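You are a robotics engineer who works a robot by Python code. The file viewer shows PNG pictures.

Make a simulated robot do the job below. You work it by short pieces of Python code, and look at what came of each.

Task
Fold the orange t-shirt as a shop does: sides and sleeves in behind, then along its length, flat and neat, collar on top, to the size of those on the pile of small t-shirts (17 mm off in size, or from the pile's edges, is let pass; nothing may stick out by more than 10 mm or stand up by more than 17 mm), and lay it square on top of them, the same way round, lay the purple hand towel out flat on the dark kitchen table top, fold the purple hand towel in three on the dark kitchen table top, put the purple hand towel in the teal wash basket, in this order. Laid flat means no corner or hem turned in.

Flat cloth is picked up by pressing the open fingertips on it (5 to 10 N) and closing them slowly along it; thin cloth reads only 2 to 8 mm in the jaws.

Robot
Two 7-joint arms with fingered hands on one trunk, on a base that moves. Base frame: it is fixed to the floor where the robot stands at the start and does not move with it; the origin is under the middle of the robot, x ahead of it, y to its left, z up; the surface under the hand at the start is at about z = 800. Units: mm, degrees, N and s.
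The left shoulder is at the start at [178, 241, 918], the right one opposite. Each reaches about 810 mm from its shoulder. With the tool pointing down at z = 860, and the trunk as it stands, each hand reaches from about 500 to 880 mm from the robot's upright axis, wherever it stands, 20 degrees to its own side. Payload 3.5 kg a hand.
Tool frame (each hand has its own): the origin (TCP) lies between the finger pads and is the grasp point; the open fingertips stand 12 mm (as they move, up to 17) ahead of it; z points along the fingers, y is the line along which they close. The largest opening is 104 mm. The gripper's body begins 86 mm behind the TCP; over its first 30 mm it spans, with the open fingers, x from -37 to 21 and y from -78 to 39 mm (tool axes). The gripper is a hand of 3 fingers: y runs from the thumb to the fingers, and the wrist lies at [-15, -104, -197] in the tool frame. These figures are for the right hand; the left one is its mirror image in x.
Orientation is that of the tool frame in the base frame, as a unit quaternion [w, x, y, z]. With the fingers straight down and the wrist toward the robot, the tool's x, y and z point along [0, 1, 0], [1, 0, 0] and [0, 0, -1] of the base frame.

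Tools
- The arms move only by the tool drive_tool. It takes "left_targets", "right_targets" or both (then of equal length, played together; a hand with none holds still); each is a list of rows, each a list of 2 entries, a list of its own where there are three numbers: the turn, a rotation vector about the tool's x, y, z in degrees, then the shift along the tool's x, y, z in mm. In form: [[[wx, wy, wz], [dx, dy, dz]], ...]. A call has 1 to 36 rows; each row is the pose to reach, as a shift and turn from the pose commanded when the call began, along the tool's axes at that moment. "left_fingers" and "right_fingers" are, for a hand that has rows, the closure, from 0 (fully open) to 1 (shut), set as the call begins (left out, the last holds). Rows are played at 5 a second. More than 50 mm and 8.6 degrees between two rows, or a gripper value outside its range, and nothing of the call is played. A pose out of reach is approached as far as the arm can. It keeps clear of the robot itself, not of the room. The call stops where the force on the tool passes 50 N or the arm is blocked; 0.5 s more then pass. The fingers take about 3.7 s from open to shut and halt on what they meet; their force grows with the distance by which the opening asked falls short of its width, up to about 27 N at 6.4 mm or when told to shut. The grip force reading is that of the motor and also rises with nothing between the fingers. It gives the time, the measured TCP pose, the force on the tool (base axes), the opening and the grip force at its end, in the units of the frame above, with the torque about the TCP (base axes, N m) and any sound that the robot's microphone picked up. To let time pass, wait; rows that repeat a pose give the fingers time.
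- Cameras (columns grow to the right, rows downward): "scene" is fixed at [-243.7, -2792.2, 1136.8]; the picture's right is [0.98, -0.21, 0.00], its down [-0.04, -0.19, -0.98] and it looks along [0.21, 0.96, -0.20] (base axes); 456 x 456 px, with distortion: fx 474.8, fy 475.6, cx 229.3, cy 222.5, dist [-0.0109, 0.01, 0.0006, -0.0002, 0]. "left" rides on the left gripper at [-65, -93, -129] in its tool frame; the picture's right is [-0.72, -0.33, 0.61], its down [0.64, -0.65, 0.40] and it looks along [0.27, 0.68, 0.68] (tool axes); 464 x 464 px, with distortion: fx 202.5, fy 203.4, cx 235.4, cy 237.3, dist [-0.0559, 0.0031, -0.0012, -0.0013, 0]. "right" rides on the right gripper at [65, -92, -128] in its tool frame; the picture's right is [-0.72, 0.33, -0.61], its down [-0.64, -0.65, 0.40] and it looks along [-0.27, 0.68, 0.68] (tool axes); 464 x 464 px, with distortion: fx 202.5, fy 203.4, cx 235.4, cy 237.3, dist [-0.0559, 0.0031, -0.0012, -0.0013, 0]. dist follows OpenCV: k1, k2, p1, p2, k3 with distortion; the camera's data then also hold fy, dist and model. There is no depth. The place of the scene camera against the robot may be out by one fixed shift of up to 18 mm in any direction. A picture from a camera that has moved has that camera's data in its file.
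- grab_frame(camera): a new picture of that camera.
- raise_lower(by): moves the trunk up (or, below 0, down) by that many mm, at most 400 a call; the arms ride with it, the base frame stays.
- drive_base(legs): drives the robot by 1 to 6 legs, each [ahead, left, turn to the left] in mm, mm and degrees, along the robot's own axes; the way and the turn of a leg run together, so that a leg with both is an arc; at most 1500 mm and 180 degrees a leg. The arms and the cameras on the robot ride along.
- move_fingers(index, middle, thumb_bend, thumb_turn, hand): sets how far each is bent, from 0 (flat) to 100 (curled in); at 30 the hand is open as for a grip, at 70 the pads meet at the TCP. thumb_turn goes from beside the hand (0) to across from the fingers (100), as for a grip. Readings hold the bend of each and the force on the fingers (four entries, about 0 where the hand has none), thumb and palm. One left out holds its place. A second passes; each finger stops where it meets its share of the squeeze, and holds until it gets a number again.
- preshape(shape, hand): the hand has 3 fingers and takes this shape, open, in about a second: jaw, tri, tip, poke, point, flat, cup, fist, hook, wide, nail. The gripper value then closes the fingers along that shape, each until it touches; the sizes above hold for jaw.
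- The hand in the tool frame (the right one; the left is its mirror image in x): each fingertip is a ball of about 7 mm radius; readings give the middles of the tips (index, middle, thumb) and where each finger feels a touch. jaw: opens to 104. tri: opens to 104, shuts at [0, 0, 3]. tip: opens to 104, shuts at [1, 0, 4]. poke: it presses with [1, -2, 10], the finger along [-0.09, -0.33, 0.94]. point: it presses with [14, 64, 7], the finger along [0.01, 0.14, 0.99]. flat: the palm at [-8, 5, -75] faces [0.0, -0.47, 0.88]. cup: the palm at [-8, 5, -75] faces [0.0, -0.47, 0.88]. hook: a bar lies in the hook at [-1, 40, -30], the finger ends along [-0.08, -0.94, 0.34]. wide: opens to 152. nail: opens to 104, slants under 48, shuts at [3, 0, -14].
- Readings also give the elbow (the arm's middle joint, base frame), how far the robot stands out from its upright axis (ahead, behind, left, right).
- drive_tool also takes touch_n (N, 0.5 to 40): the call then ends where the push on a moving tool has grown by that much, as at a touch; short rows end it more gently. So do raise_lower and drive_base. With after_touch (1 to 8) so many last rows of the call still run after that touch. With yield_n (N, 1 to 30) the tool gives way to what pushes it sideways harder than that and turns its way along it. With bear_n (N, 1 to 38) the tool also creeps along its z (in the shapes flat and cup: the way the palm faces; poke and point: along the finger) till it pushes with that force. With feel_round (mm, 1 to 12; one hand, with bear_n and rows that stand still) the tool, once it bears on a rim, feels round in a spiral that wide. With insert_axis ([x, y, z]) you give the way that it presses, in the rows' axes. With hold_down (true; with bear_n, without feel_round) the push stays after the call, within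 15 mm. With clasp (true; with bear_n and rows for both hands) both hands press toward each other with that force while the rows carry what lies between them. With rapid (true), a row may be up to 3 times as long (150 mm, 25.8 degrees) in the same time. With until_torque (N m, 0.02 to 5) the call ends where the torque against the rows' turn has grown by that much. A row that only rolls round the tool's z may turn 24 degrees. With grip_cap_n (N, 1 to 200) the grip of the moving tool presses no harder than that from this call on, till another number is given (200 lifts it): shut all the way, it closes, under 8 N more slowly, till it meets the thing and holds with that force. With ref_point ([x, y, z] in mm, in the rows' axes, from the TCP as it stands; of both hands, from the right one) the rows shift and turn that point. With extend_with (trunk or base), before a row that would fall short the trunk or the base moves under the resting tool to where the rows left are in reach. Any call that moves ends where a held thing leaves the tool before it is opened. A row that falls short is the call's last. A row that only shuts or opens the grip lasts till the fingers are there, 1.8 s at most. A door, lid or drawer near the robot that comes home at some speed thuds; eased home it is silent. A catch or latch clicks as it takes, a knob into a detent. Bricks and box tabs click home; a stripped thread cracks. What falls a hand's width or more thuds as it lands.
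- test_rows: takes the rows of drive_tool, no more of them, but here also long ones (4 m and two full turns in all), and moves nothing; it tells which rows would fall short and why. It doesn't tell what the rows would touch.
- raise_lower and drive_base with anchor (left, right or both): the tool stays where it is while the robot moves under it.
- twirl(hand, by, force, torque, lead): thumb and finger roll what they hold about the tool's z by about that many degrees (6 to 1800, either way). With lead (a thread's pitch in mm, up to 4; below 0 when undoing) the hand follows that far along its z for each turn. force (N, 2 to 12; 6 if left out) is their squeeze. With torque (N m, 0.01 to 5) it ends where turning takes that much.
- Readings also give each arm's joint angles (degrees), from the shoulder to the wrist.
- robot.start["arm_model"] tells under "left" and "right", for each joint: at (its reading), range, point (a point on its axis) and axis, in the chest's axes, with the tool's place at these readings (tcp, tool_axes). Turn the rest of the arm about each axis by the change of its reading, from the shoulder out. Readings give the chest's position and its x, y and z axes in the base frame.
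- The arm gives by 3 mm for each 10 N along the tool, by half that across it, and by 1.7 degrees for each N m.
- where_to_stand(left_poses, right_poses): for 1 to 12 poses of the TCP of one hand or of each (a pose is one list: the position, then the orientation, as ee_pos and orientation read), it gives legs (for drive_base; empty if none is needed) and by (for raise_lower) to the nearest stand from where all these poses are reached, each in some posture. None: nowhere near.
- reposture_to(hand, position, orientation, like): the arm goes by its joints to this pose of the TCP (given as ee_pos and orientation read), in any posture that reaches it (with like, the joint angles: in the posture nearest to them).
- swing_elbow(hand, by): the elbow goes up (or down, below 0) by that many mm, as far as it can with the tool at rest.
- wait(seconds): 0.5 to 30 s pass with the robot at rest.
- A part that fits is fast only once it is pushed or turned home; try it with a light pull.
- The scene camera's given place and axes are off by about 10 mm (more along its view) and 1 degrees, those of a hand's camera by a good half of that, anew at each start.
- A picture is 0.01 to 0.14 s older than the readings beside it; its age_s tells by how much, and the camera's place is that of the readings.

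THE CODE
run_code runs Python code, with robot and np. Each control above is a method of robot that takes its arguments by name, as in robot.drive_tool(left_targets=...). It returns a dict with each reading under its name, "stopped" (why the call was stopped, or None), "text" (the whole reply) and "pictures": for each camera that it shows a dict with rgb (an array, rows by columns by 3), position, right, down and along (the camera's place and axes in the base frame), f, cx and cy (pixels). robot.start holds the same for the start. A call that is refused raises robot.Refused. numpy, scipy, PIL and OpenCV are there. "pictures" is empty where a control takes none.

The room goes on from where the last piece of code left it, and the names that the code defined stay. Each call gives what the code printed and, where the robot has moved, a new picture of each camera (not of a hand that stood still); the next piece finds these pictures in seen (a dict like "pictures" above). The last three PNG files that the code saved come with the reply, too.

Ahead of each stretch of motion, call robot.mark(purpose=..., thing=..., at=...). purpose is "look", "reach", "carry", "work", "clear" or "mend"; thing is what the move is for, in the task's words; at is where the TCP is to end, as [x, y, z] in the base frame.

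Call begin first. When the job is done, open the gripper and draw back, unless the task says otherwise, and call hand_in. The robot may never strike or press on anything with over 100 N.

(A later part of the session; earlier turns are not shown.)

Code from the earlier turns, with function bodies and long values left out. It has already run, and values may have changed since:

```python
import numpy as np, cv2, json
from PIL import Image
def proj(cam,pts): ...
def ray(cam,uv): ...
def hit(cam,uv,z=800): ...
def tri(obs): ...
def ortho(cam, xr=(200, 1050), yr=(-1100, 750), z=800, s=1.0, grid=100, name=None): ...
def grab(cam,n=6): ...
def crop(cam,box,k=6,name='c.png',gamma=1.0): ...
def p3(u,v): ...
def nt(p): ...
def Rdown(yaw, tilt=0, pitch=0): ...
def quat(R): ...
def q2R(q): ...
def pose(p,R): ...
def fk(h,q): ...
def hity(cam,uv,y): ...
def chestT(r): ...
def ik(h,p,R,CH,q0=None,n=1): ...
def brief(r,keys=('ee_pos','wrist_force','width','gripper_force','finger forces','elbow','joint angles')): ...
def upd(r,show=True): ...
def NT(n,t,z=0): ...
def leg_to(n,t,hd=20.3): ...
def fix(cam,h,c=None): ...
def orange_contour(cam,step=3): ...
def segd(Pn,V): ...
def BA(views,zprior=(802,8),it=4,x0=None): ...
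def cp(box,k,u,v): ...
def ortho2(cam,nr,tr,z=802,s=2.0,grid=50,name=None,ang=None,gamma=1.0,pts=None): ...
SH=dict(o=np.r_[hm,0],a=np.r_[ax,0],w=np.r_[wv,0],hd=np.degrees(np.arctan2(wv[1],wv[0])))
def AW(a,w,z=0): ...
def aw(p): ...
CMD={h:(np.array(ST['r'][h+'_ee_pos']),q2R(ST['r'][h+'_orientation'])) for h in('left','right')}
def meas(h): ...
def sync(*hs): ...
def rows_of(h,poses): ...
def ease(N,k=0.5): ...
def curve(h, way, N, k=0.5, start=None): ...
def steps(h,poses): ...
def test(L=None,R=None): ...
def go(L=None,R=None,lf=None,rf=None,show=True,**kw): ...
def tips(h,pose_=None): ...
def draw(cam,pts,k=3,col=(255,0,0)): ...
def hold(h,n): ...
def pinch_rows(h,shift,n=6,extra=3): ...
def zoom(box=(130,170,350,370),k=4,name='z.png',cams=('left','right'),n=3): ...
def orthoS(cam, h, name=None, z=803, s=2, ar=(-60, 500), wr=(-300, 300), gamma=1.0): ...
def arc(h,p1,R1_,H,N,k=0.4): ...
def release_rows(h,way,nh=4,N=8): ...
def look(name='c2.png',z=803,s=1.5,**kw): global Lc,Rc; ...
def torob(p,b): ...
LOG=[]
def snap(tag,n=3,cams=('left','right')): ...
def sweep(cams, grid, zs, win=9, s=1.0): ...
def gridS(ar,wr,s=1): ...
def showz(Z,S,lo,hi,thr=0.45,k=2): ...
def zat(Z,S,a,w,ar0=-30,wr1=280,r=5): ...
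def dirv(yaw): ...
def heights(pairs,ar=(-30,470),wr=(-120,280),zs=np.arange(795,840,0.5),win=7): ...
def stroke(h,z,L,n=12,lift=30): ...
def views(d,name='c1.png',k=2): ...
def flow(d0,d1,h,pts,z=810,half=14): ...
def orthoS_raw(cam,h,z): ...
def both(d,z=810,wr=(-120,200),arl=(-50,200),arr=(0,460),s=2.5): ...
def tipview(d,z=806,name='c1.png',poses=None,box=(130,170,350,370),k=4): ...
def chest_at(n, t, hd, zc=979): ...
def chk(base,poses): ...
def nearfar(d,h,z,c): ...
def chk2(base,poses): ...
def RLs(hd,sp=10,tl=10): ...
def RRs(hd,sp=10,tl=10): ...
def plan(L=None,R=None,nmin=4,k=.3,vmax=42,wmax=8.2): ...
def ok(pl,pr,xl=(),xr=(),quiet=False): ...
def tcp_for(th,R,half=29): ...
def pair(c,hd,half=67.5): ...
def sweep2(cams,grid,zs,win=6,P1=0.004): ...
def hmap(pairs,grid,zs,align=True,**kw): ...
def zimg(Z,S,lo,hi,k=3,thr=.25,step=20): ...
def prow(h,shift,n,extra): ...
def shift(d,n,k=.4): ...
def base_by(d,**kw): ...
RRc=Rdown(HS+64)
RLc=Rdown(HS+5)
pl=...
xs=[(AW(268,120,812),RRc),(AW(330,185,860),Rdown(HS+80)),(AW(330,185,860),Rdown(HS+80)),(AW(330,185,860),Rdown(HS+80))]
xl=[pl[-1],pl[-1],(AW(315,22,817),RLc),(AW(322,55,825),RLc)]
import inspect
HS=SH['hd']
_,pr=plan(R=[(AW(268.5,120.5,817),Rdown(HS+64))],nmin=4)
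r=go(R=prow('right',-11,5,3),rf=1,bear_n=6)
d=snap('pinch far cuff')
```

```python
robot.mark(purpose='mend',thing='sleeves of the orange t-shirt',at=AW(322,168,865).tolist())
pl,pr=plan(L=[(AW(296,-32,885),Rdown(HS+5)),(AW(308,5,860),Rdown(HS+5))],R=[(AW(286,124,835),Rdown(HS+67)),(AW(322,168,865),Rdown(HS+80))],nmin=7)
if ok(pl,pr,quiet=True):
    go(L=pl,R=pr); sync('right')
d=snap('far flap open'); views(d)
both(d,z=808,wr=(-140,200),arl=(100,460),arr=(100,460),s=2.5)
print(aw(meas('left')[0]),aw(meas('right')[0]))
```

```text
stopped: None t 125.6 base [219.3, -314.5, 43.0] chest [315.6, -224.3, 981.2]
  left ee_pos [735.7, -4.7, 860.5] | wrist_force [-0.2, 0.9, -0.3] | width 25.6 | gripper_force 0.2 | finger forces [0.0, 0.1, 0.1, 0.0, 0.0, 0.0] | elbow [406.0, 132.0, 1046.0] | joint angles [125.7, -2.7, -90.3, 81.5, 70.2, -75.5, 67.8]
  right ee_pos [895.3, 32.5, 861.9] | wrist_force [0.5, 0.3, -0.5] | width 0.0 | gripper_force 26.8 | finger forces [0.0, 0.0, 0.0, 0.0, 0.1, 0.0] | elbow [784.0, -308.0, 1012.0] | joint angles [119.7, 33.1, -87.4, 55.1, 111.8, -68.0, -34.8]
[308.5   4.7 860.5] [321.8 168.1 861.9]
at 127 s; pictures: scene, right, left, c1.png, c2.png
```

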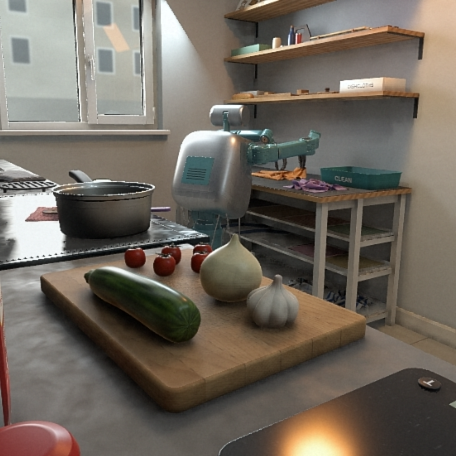

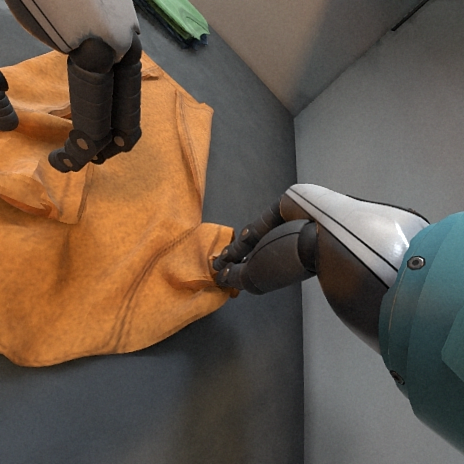

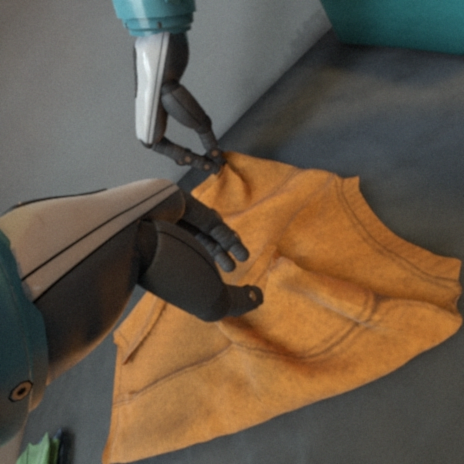

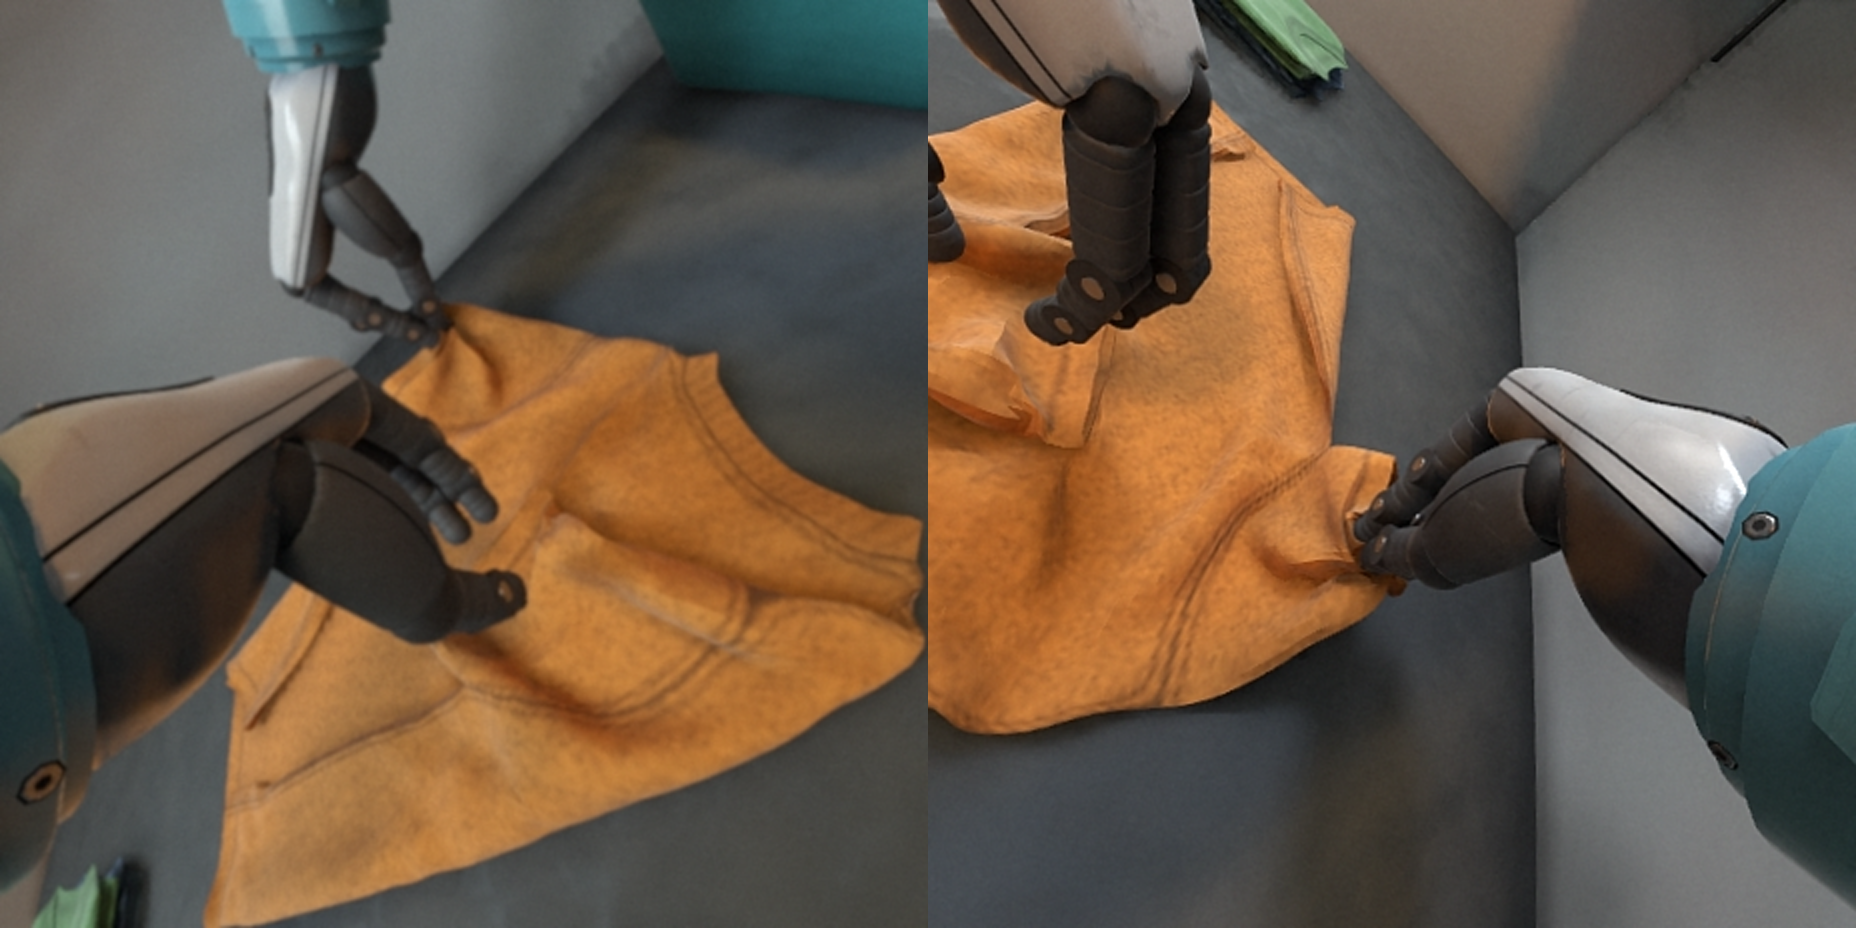

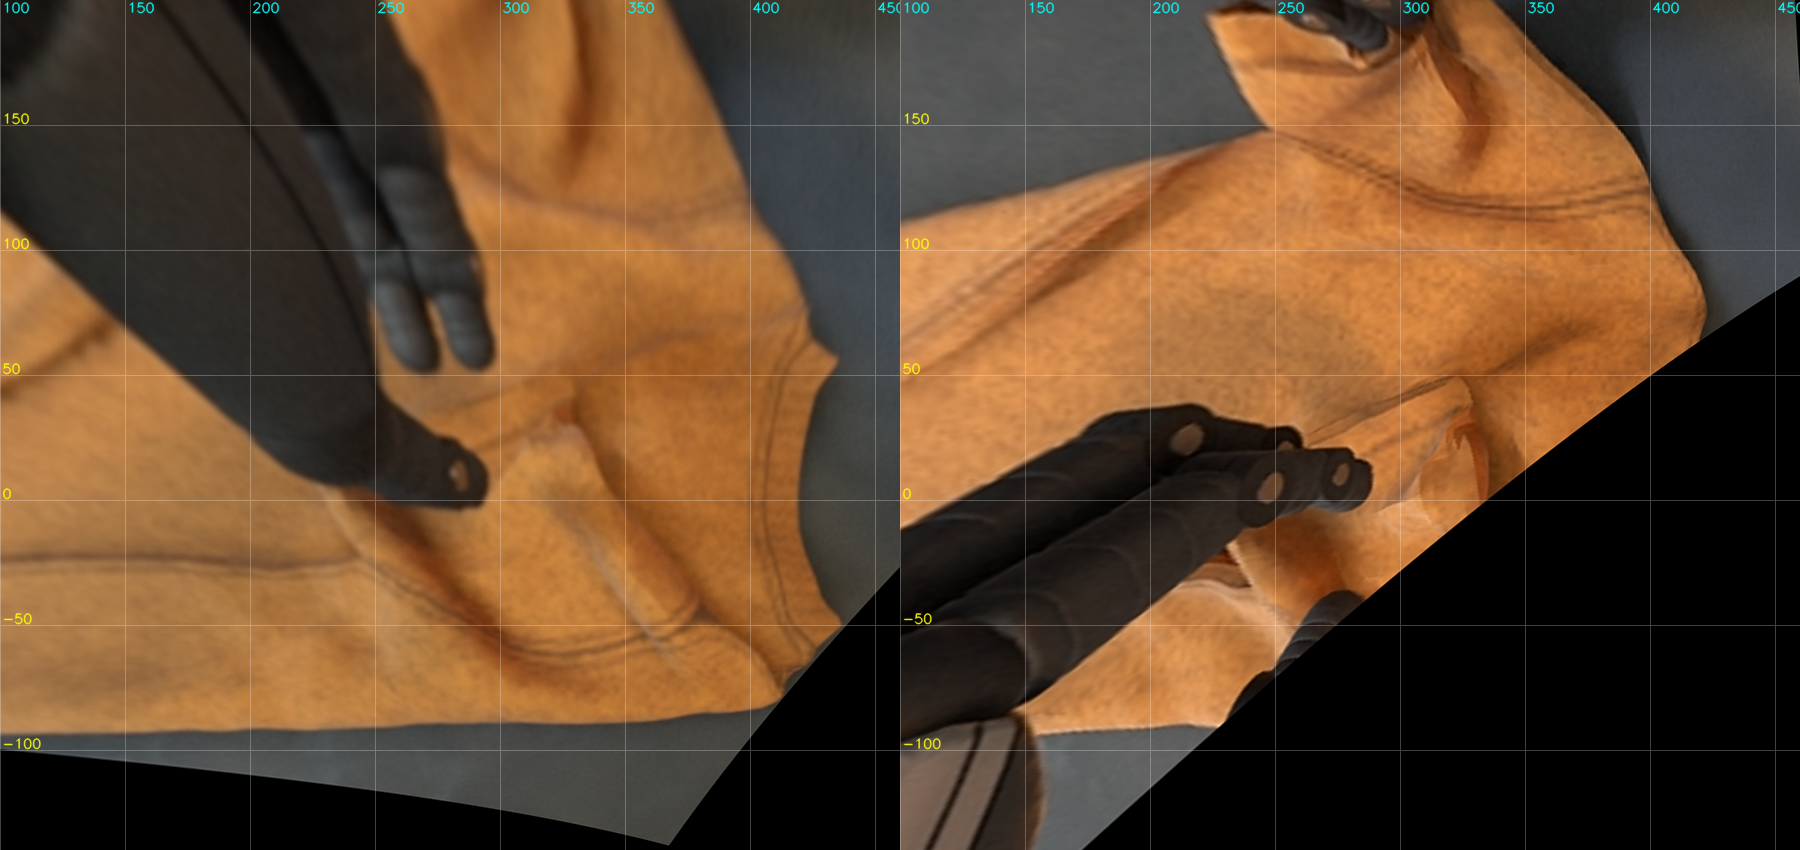

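```python
G=gridS((200,450),(-110,130))
dprev=LOG[-3]; print(dprev['tag'],LOG[-2]['tag'],LOG[-1]['tag'])
Z,S=hmap([(d,'left'),(d,'right'),(LOG[-3],'left')],G,np.arange(796,850,1.0))
im=zimg(Z,S,796,840,k=4,step=12)
o=orthoS(d['left'],'left',s=4,z=812,ar=(200,450),wr=(-110,130))
Image.fromarray(np.hstack([im,o])).save('c1.png')
crop(d['right'],(0,120,150,270),k=6,name='c2.png')
```

```text
resume pinch far cuff far flap open
shift 0; shift 0;
at 127 s; pictures: c1.png, c2.png
```

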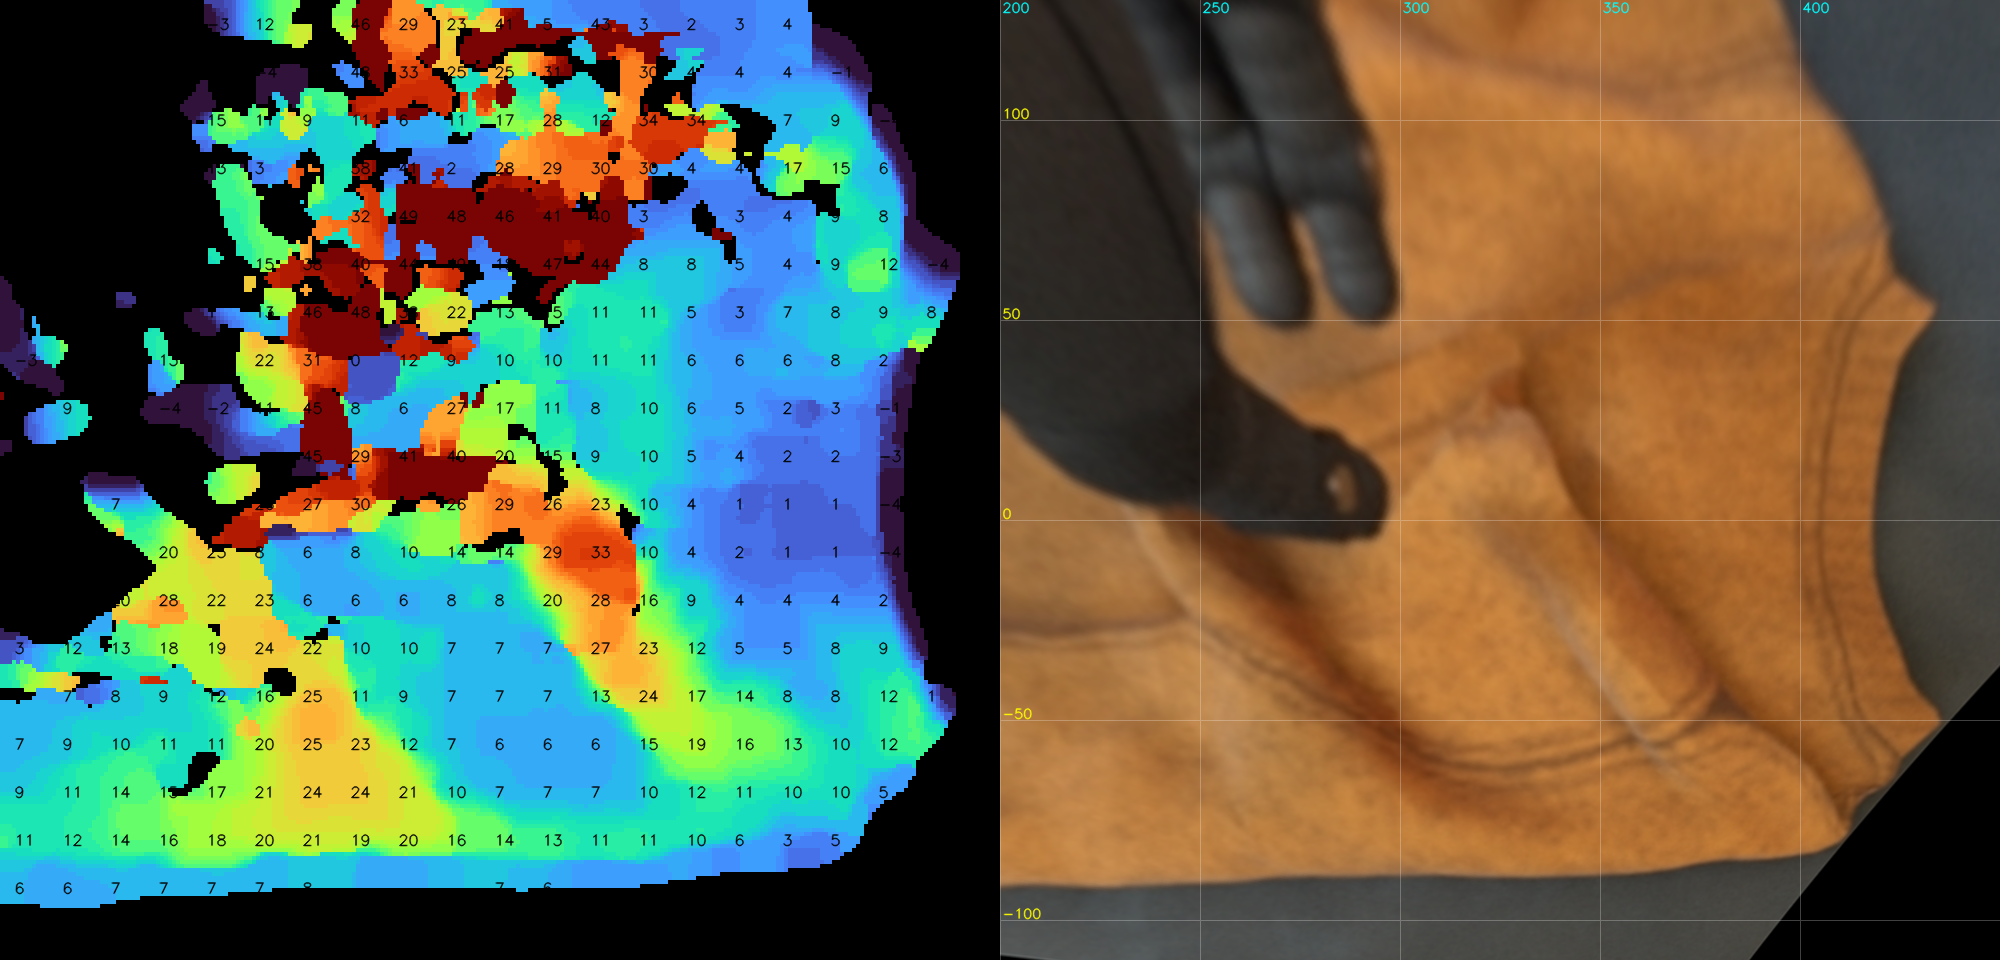

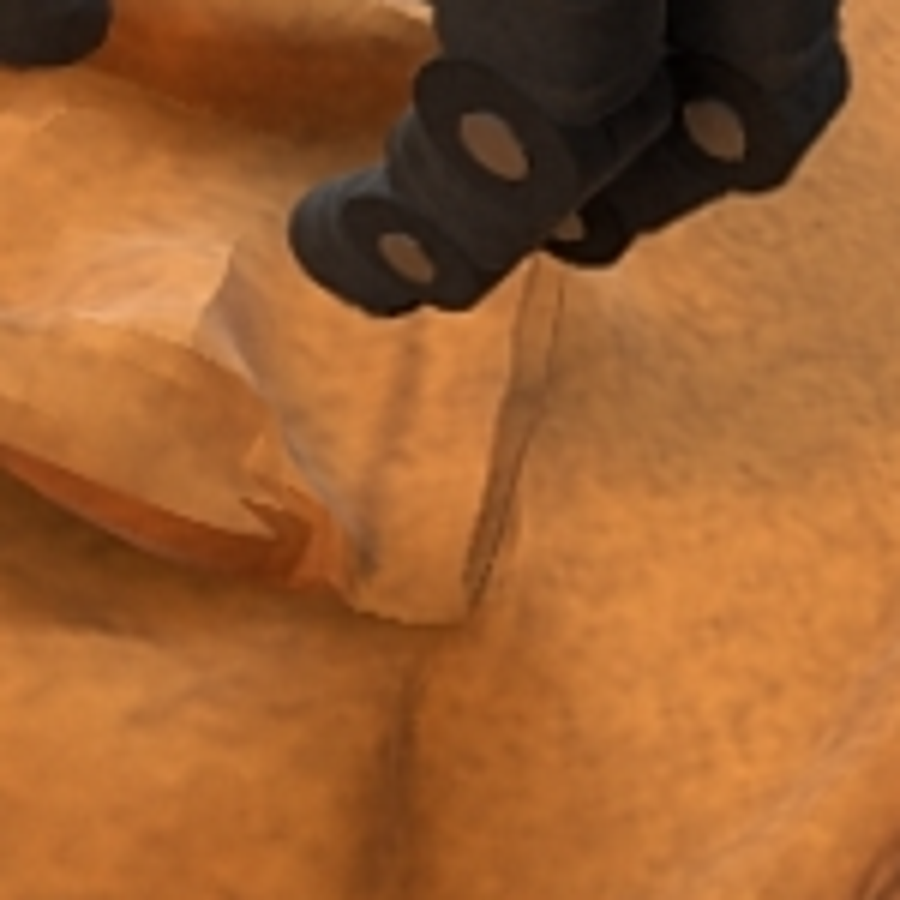

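```python
robot.mark(purpose='mend',thing='near sleeve of the orange t-shirt',at=AW(322,51,822).tolist())
RL=Rdown(HS+14)
pl,_=plan(L=[(AW(310,30,838),RL),(AW(310.5,32,818.5),RL)],nmin=6)
if ok(pl,None,quiet=True):
    r=go(L=pl,lf=0.85); print(aw(meas('left')[0]),aw(tips('left')))
d=snap('near cuff down'); 
crop(d['right'],(0,120,150,270),k=6,name='c2.png')
crop(d['left'],(170,200,330,360),k=6,name='c1.png')
```

```text
stopped: None t 128.9 base [219.3, -314.5, 43.0] chest [315.8, -224.1, 980.4]
  left ee_pos [761.8, 1.0, 818.7] | wrist_force [0.2, 0.2, 0.2] | width 16.0 | gripper_force 0.2 | finger forces [0.0, 0.1, 0.0, 0.1, 0.0, 0.1] | elbow [427.0, 109.0, 1016.0] | joint angles [120.6, -8.7, -92.4, 72.5, 64.3, -76.6, 73.9]
  right ee_pos [896.1, 32.2, 862.4] | wrist_force [-0.4, 1.1, -1.1] | width 0.0 | gripper_force 27.2 | finger forces [0.0, 0.0, 0.0, 0.0, 0.0, 0.1] | elbow [784.0, -308.0, 1012.0] | joint angles [119.9, 33.2, -87.4, 55.1, 111.7, -68.1, -34.7]
[311.   31.3 818.7] [[313.9  46.6 814.7]
 [296.6  43.6 814.9]
 [314.7  16.5 815.8]]
at 129 s; pictures: scene, left, c2.png, c1.png
```

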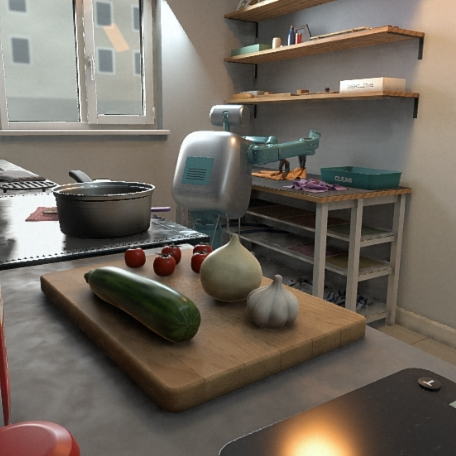

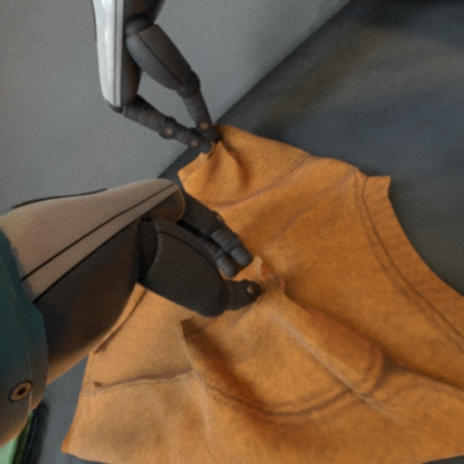

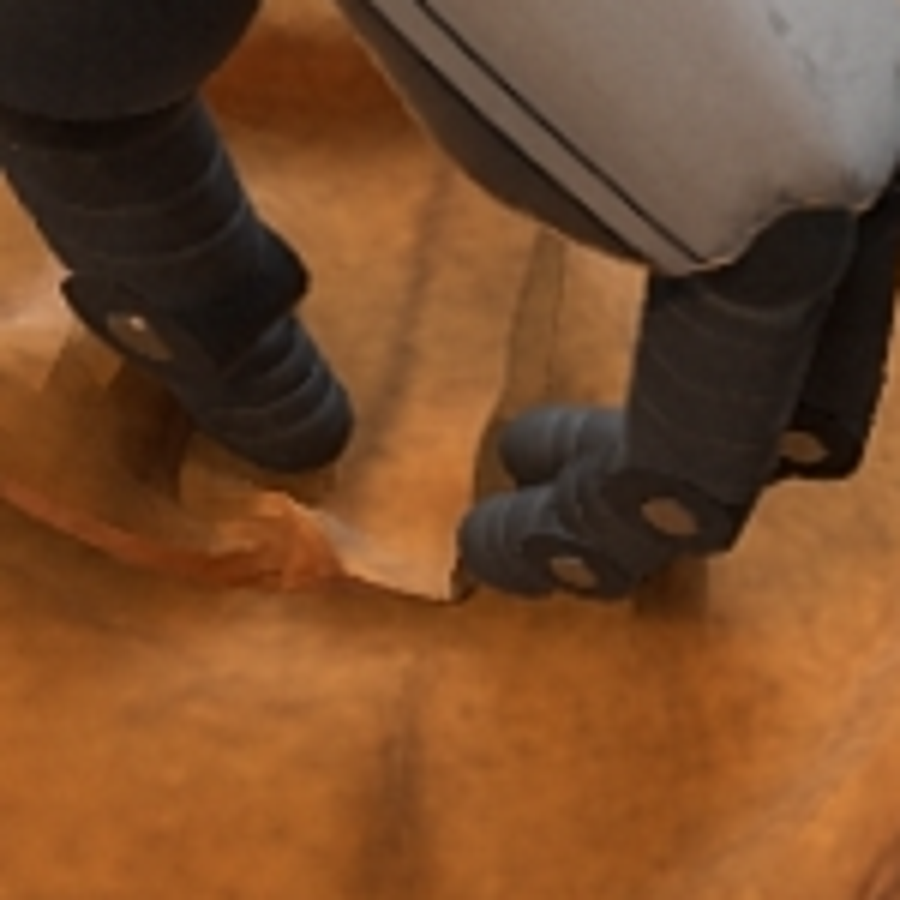

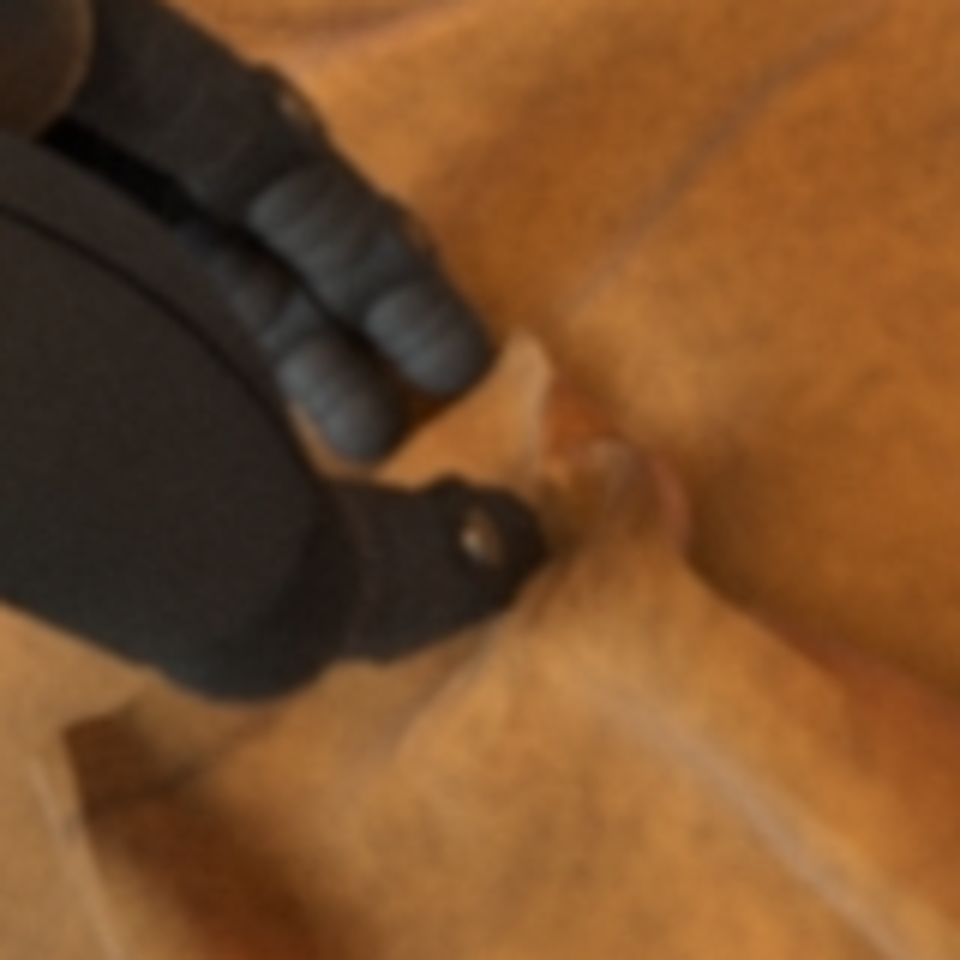

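```python
r=go(L=prow('left',-5,3,2),lf=1,show=False); print(r['left_width'],r['left_gripper_force'],r['left_finger forces'])
p0=CMD['left'][0]; print(aw(p0))
pl,_=plan(L=[(AW(314,32,826),RL),(AW(321,52,826),RL)],nmin=6)
r=go(L=pl)
d=snap('near cuff pulled'); views(d)
both(d,z=808,wr=(-140,200),arl=(100,460),arr=(100,460),s=2.5)
```

```text
0.0 27.2 [0.0, 0.0, 0.0, 0.0, 0.0, 0.0]
[311.7  27.1 818.5]
stopped: None t 132.4 base [219.3, -314.5, 43.0] chest [316.0, -224.0, 980.3]
  left ee_pos [784.6, -2.9, 826.2] | wrist_force [-0.1, 0.4, -0.3] | width 0.0 | gripper_force 27.0 | finger forces [0.0, 0.0, 0.1, 0.0, 0.1, 0.0] | elbow [439.0, 85.0, 1015.0] | joint angles [120.4, -13.7, -91.2, 62.7, 65.2, -75.6, 68.8]
  right ee_pos [896.1, 32.3, 861.8] | wrist_force [0.5, 0.9, -0.5] | width 0.0 | gripper_force 26.3 | finger forces [0.1, 0.1, 0.0, 0.0, 0.0, 0.0] | elbow [784.0, -308.0, 1012.0] | joint angles [119.9, 33.2, -87.4, 55.1, 111.7, -68.1, -34.7]
at 133 s; pictures: scene, left, c1.png, c2.png
```

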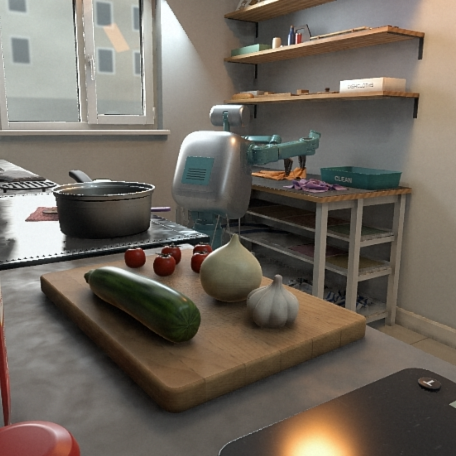

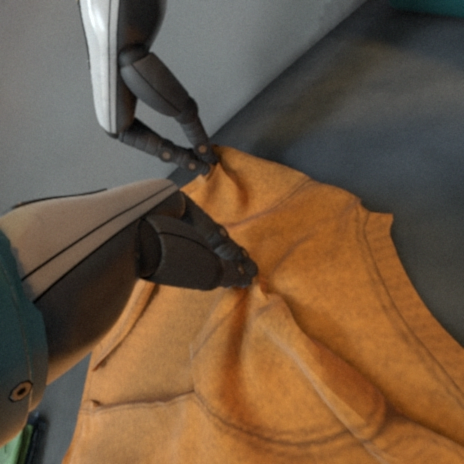

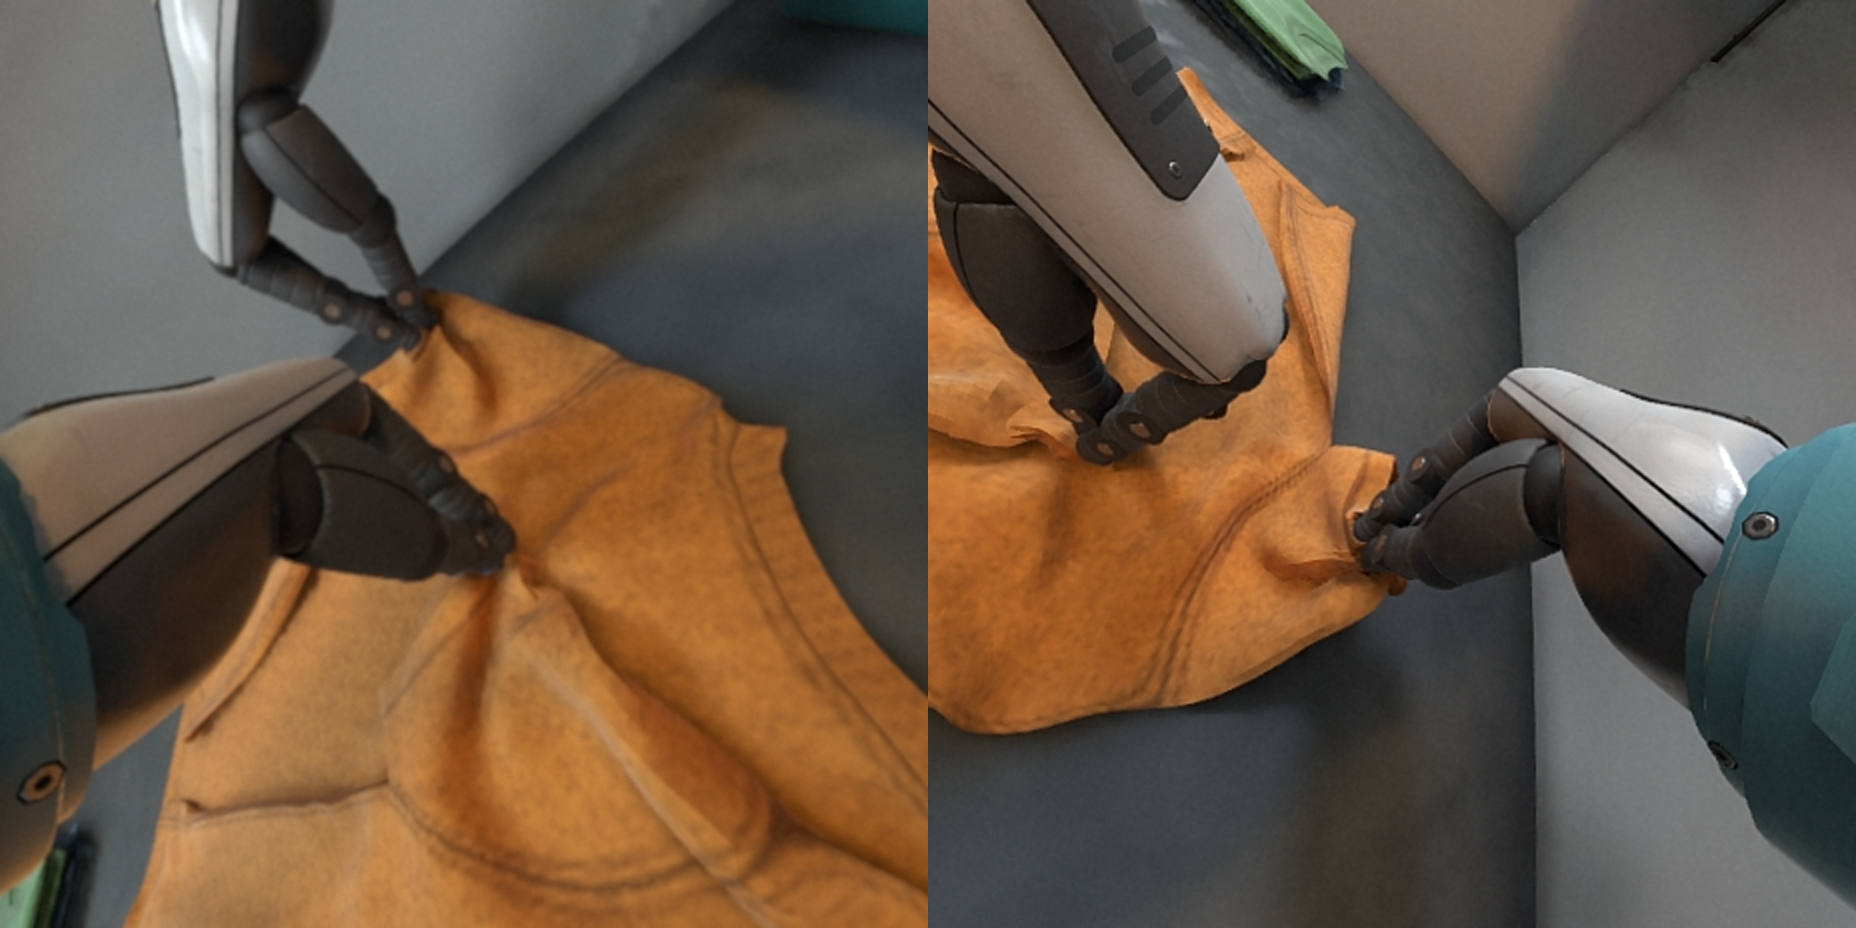

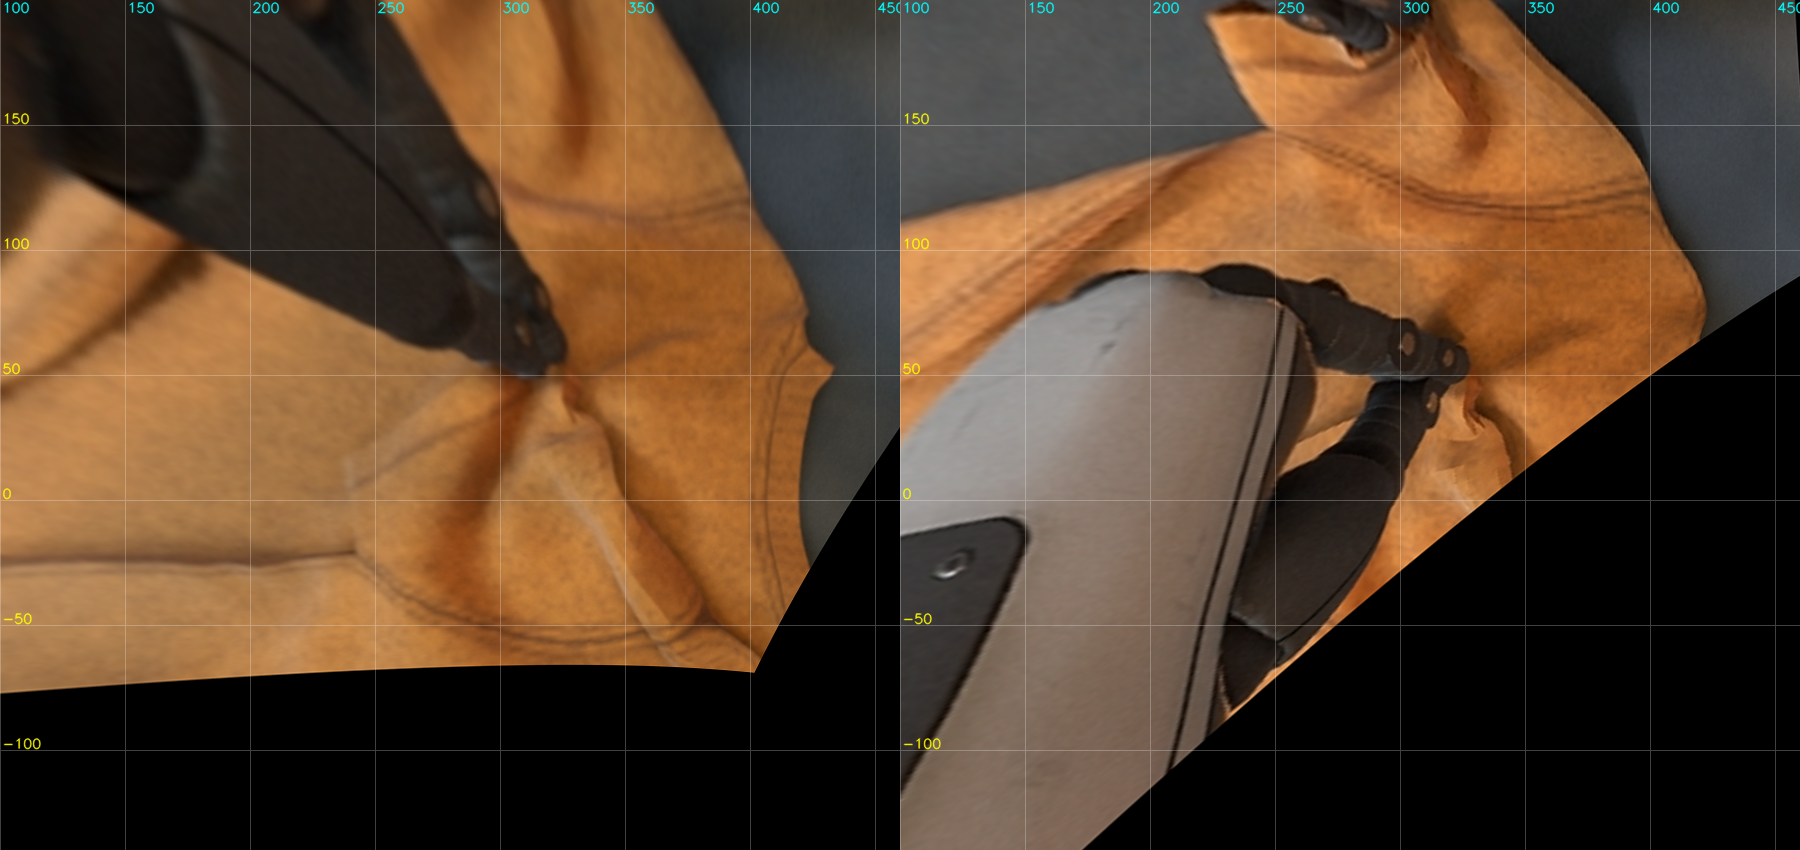

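```python
robot.mark(purpose='mend',thing='near sleeve of the orange t-shirt',at=AW(334,59,825).tolist())
pl,_=plan(L=[(AW(334,59,825),Rdown(HS+16))],nmin=4)
if ok(pl,None,quiet=True): r=go(L=pl)
d=snap('near cuff pulled2'); views(d)
both(d,z=808,wr=(-140,200),arl=(100,460),arr=(100,460),s=2.5)
```

```text
stopped: None t 133.9 base [219.3, -314.5, 43.0] chest [316.0, -224.0, 980.3]
  left ee_pos [794.7, -13.4, 825.3] | wrist_force [-0.1, 0.2, -0.3] | width 0.0 | gripper_force 27.4 | finger forces [0.1, 0.1, 0.0, 0.1, 0.1, 0.0] | elbow [448.0, 65.0, 1013.0] | joint angles [120.3, -17.9, -91.3, 57.3, 64.6, -76.2, 69.2]
  right ee_pos [896.1, 32.4, 861.8] | wrist_force [0.2, 0.9, -0.4] | width 0.0 | gripper_force 27.1 | finger forces [0.0, 0.0, 0.0, 0.0, 0.0, 0.0] | elbow [784.0, -307.0, 1012.0] | joint angles [119.9, 33.2, -87.4, 55.1, 111.7, -68.1, -34.7]
at 134 s; pictures: scene, left, c1.png, c2.png
```

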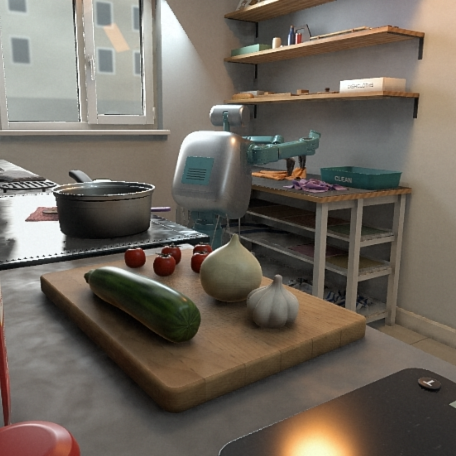

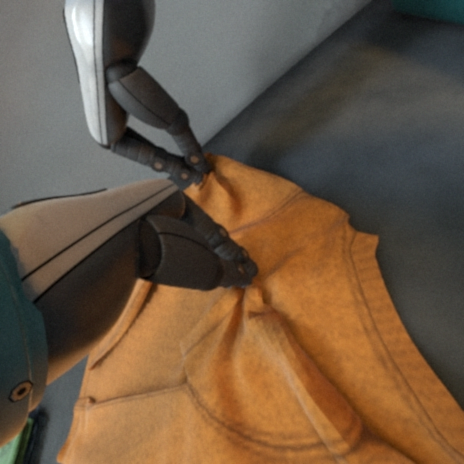

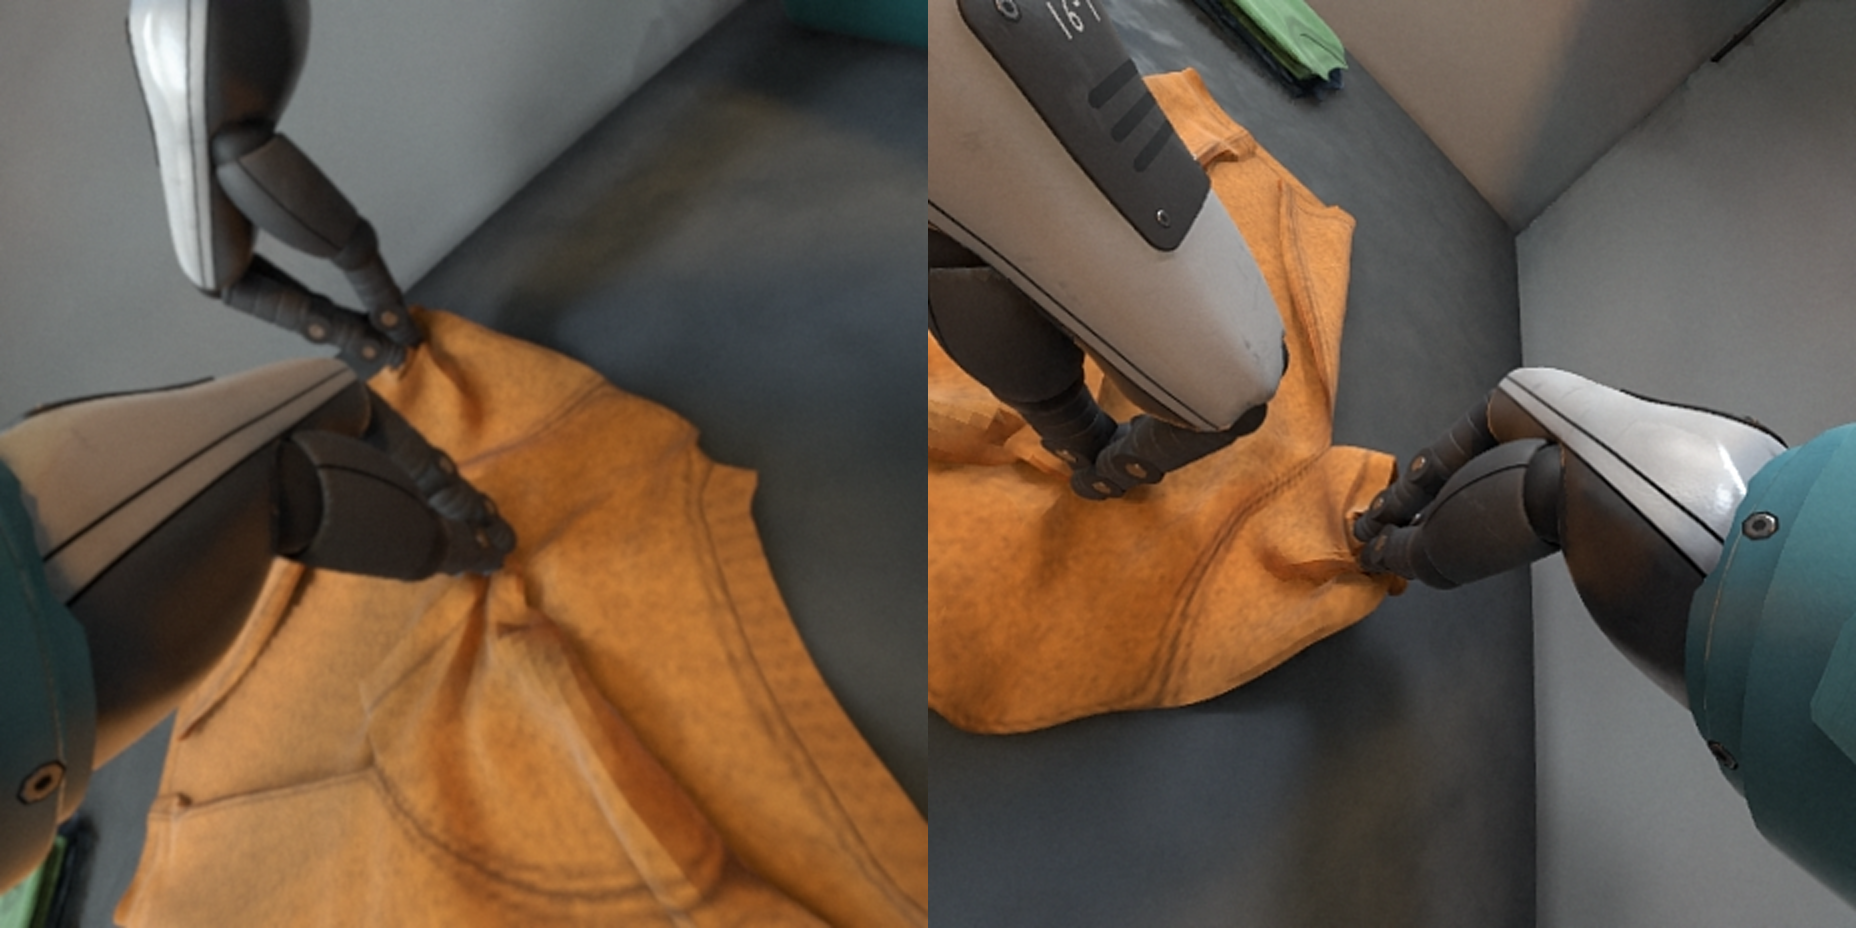

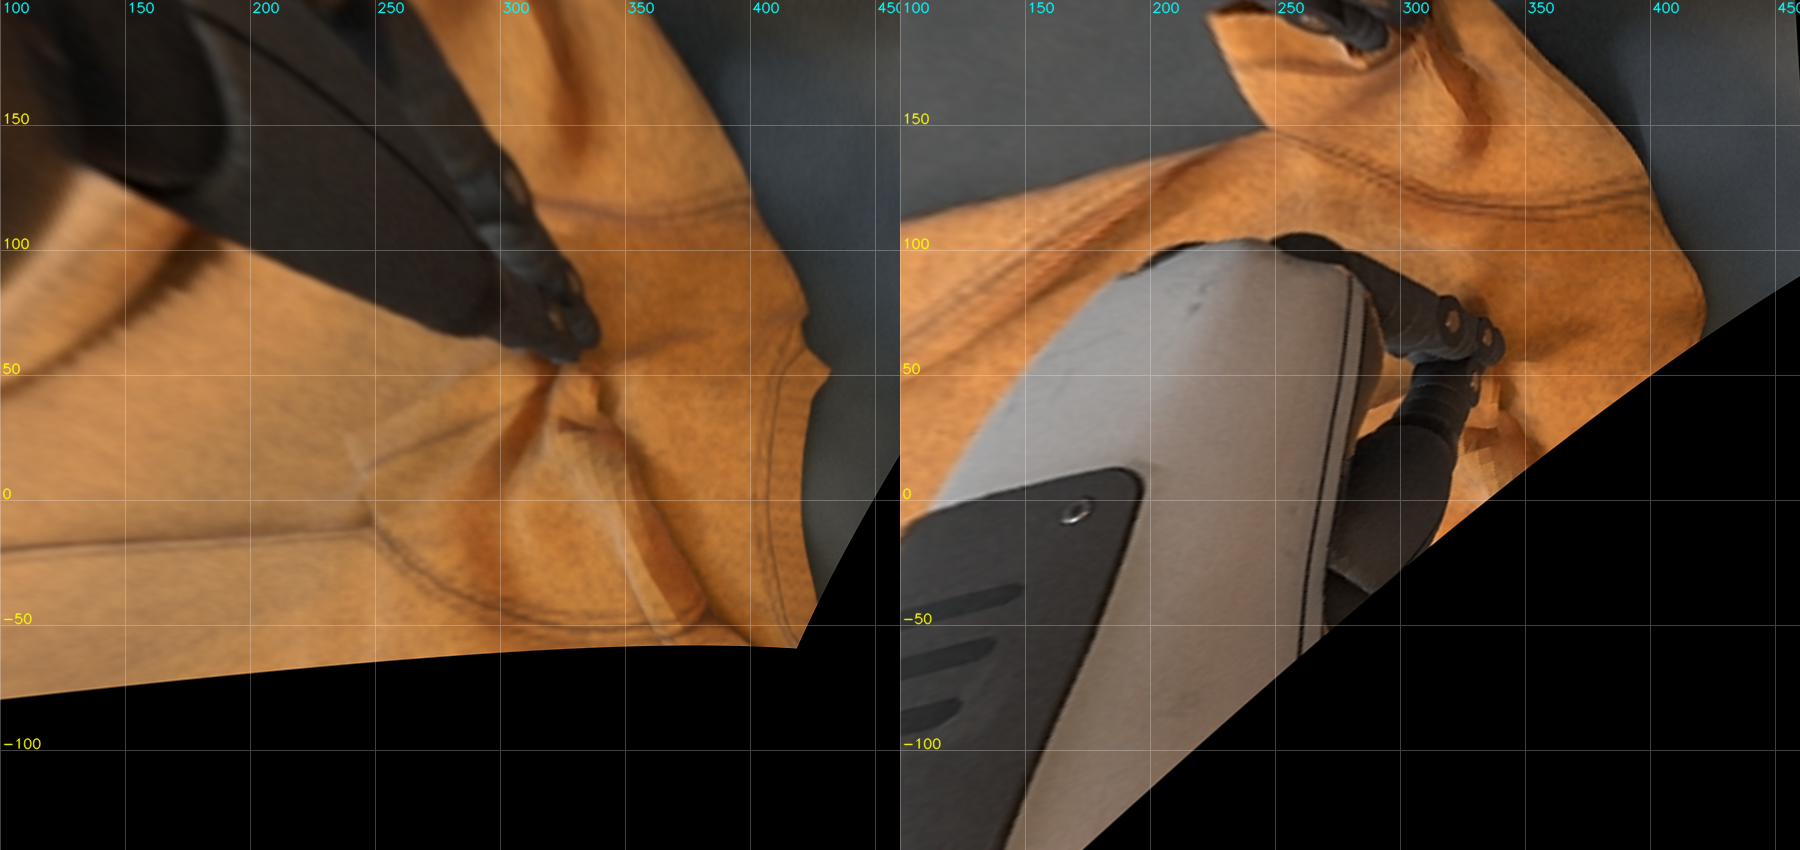

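```python
print([(i,x['tag']) for i,x in enumerate(LOG)])
crop(d['left'],(200,260,400,464),k=5,name='c1.png',gamma=0.9)
crop(d['right'],(0,170,110,280),k=8,name='c2.png',gamma=0.9)
```

```text
[(0, 'after near fold'), (1, 'far stand'), (2, 'hover plow'), (3, 'after plow'), (4, 'before ease'), (5, 'touch ease'), (6, 'ease1'), (7, 'ease2'), (8, 'ease3'), (9, 'after ease'), (10, 'far hover'), (11, 'far pinch'), (12, 'far arc'), (13, 'far laid'), (14, 'far released'), (15, 'facing'), (16, 'fold stand'), (17, 'shoulder hover'), (18, 'shoulder pinch'), (19, 'len arc'), (20, 'len laid'), (21, 'len released'), (22, 'folded'), (23, 'pick hover'), (24, 're-pinch'), (25, 're-lift'), (26, 'reopened'), (27, 'laid back'), (28, 'open again'), (29, 'sleeve stand'), (30, 'sleeve hover'), (31, 'resume'), (32, 'pinch far cuff'), (33, 'far flap open'), (34, 'near cuff down'), (35, 'near cuff pulled'), (36, 'near cuff pulled2')]
at 134 s; pictures: c1.png, c2.png
```

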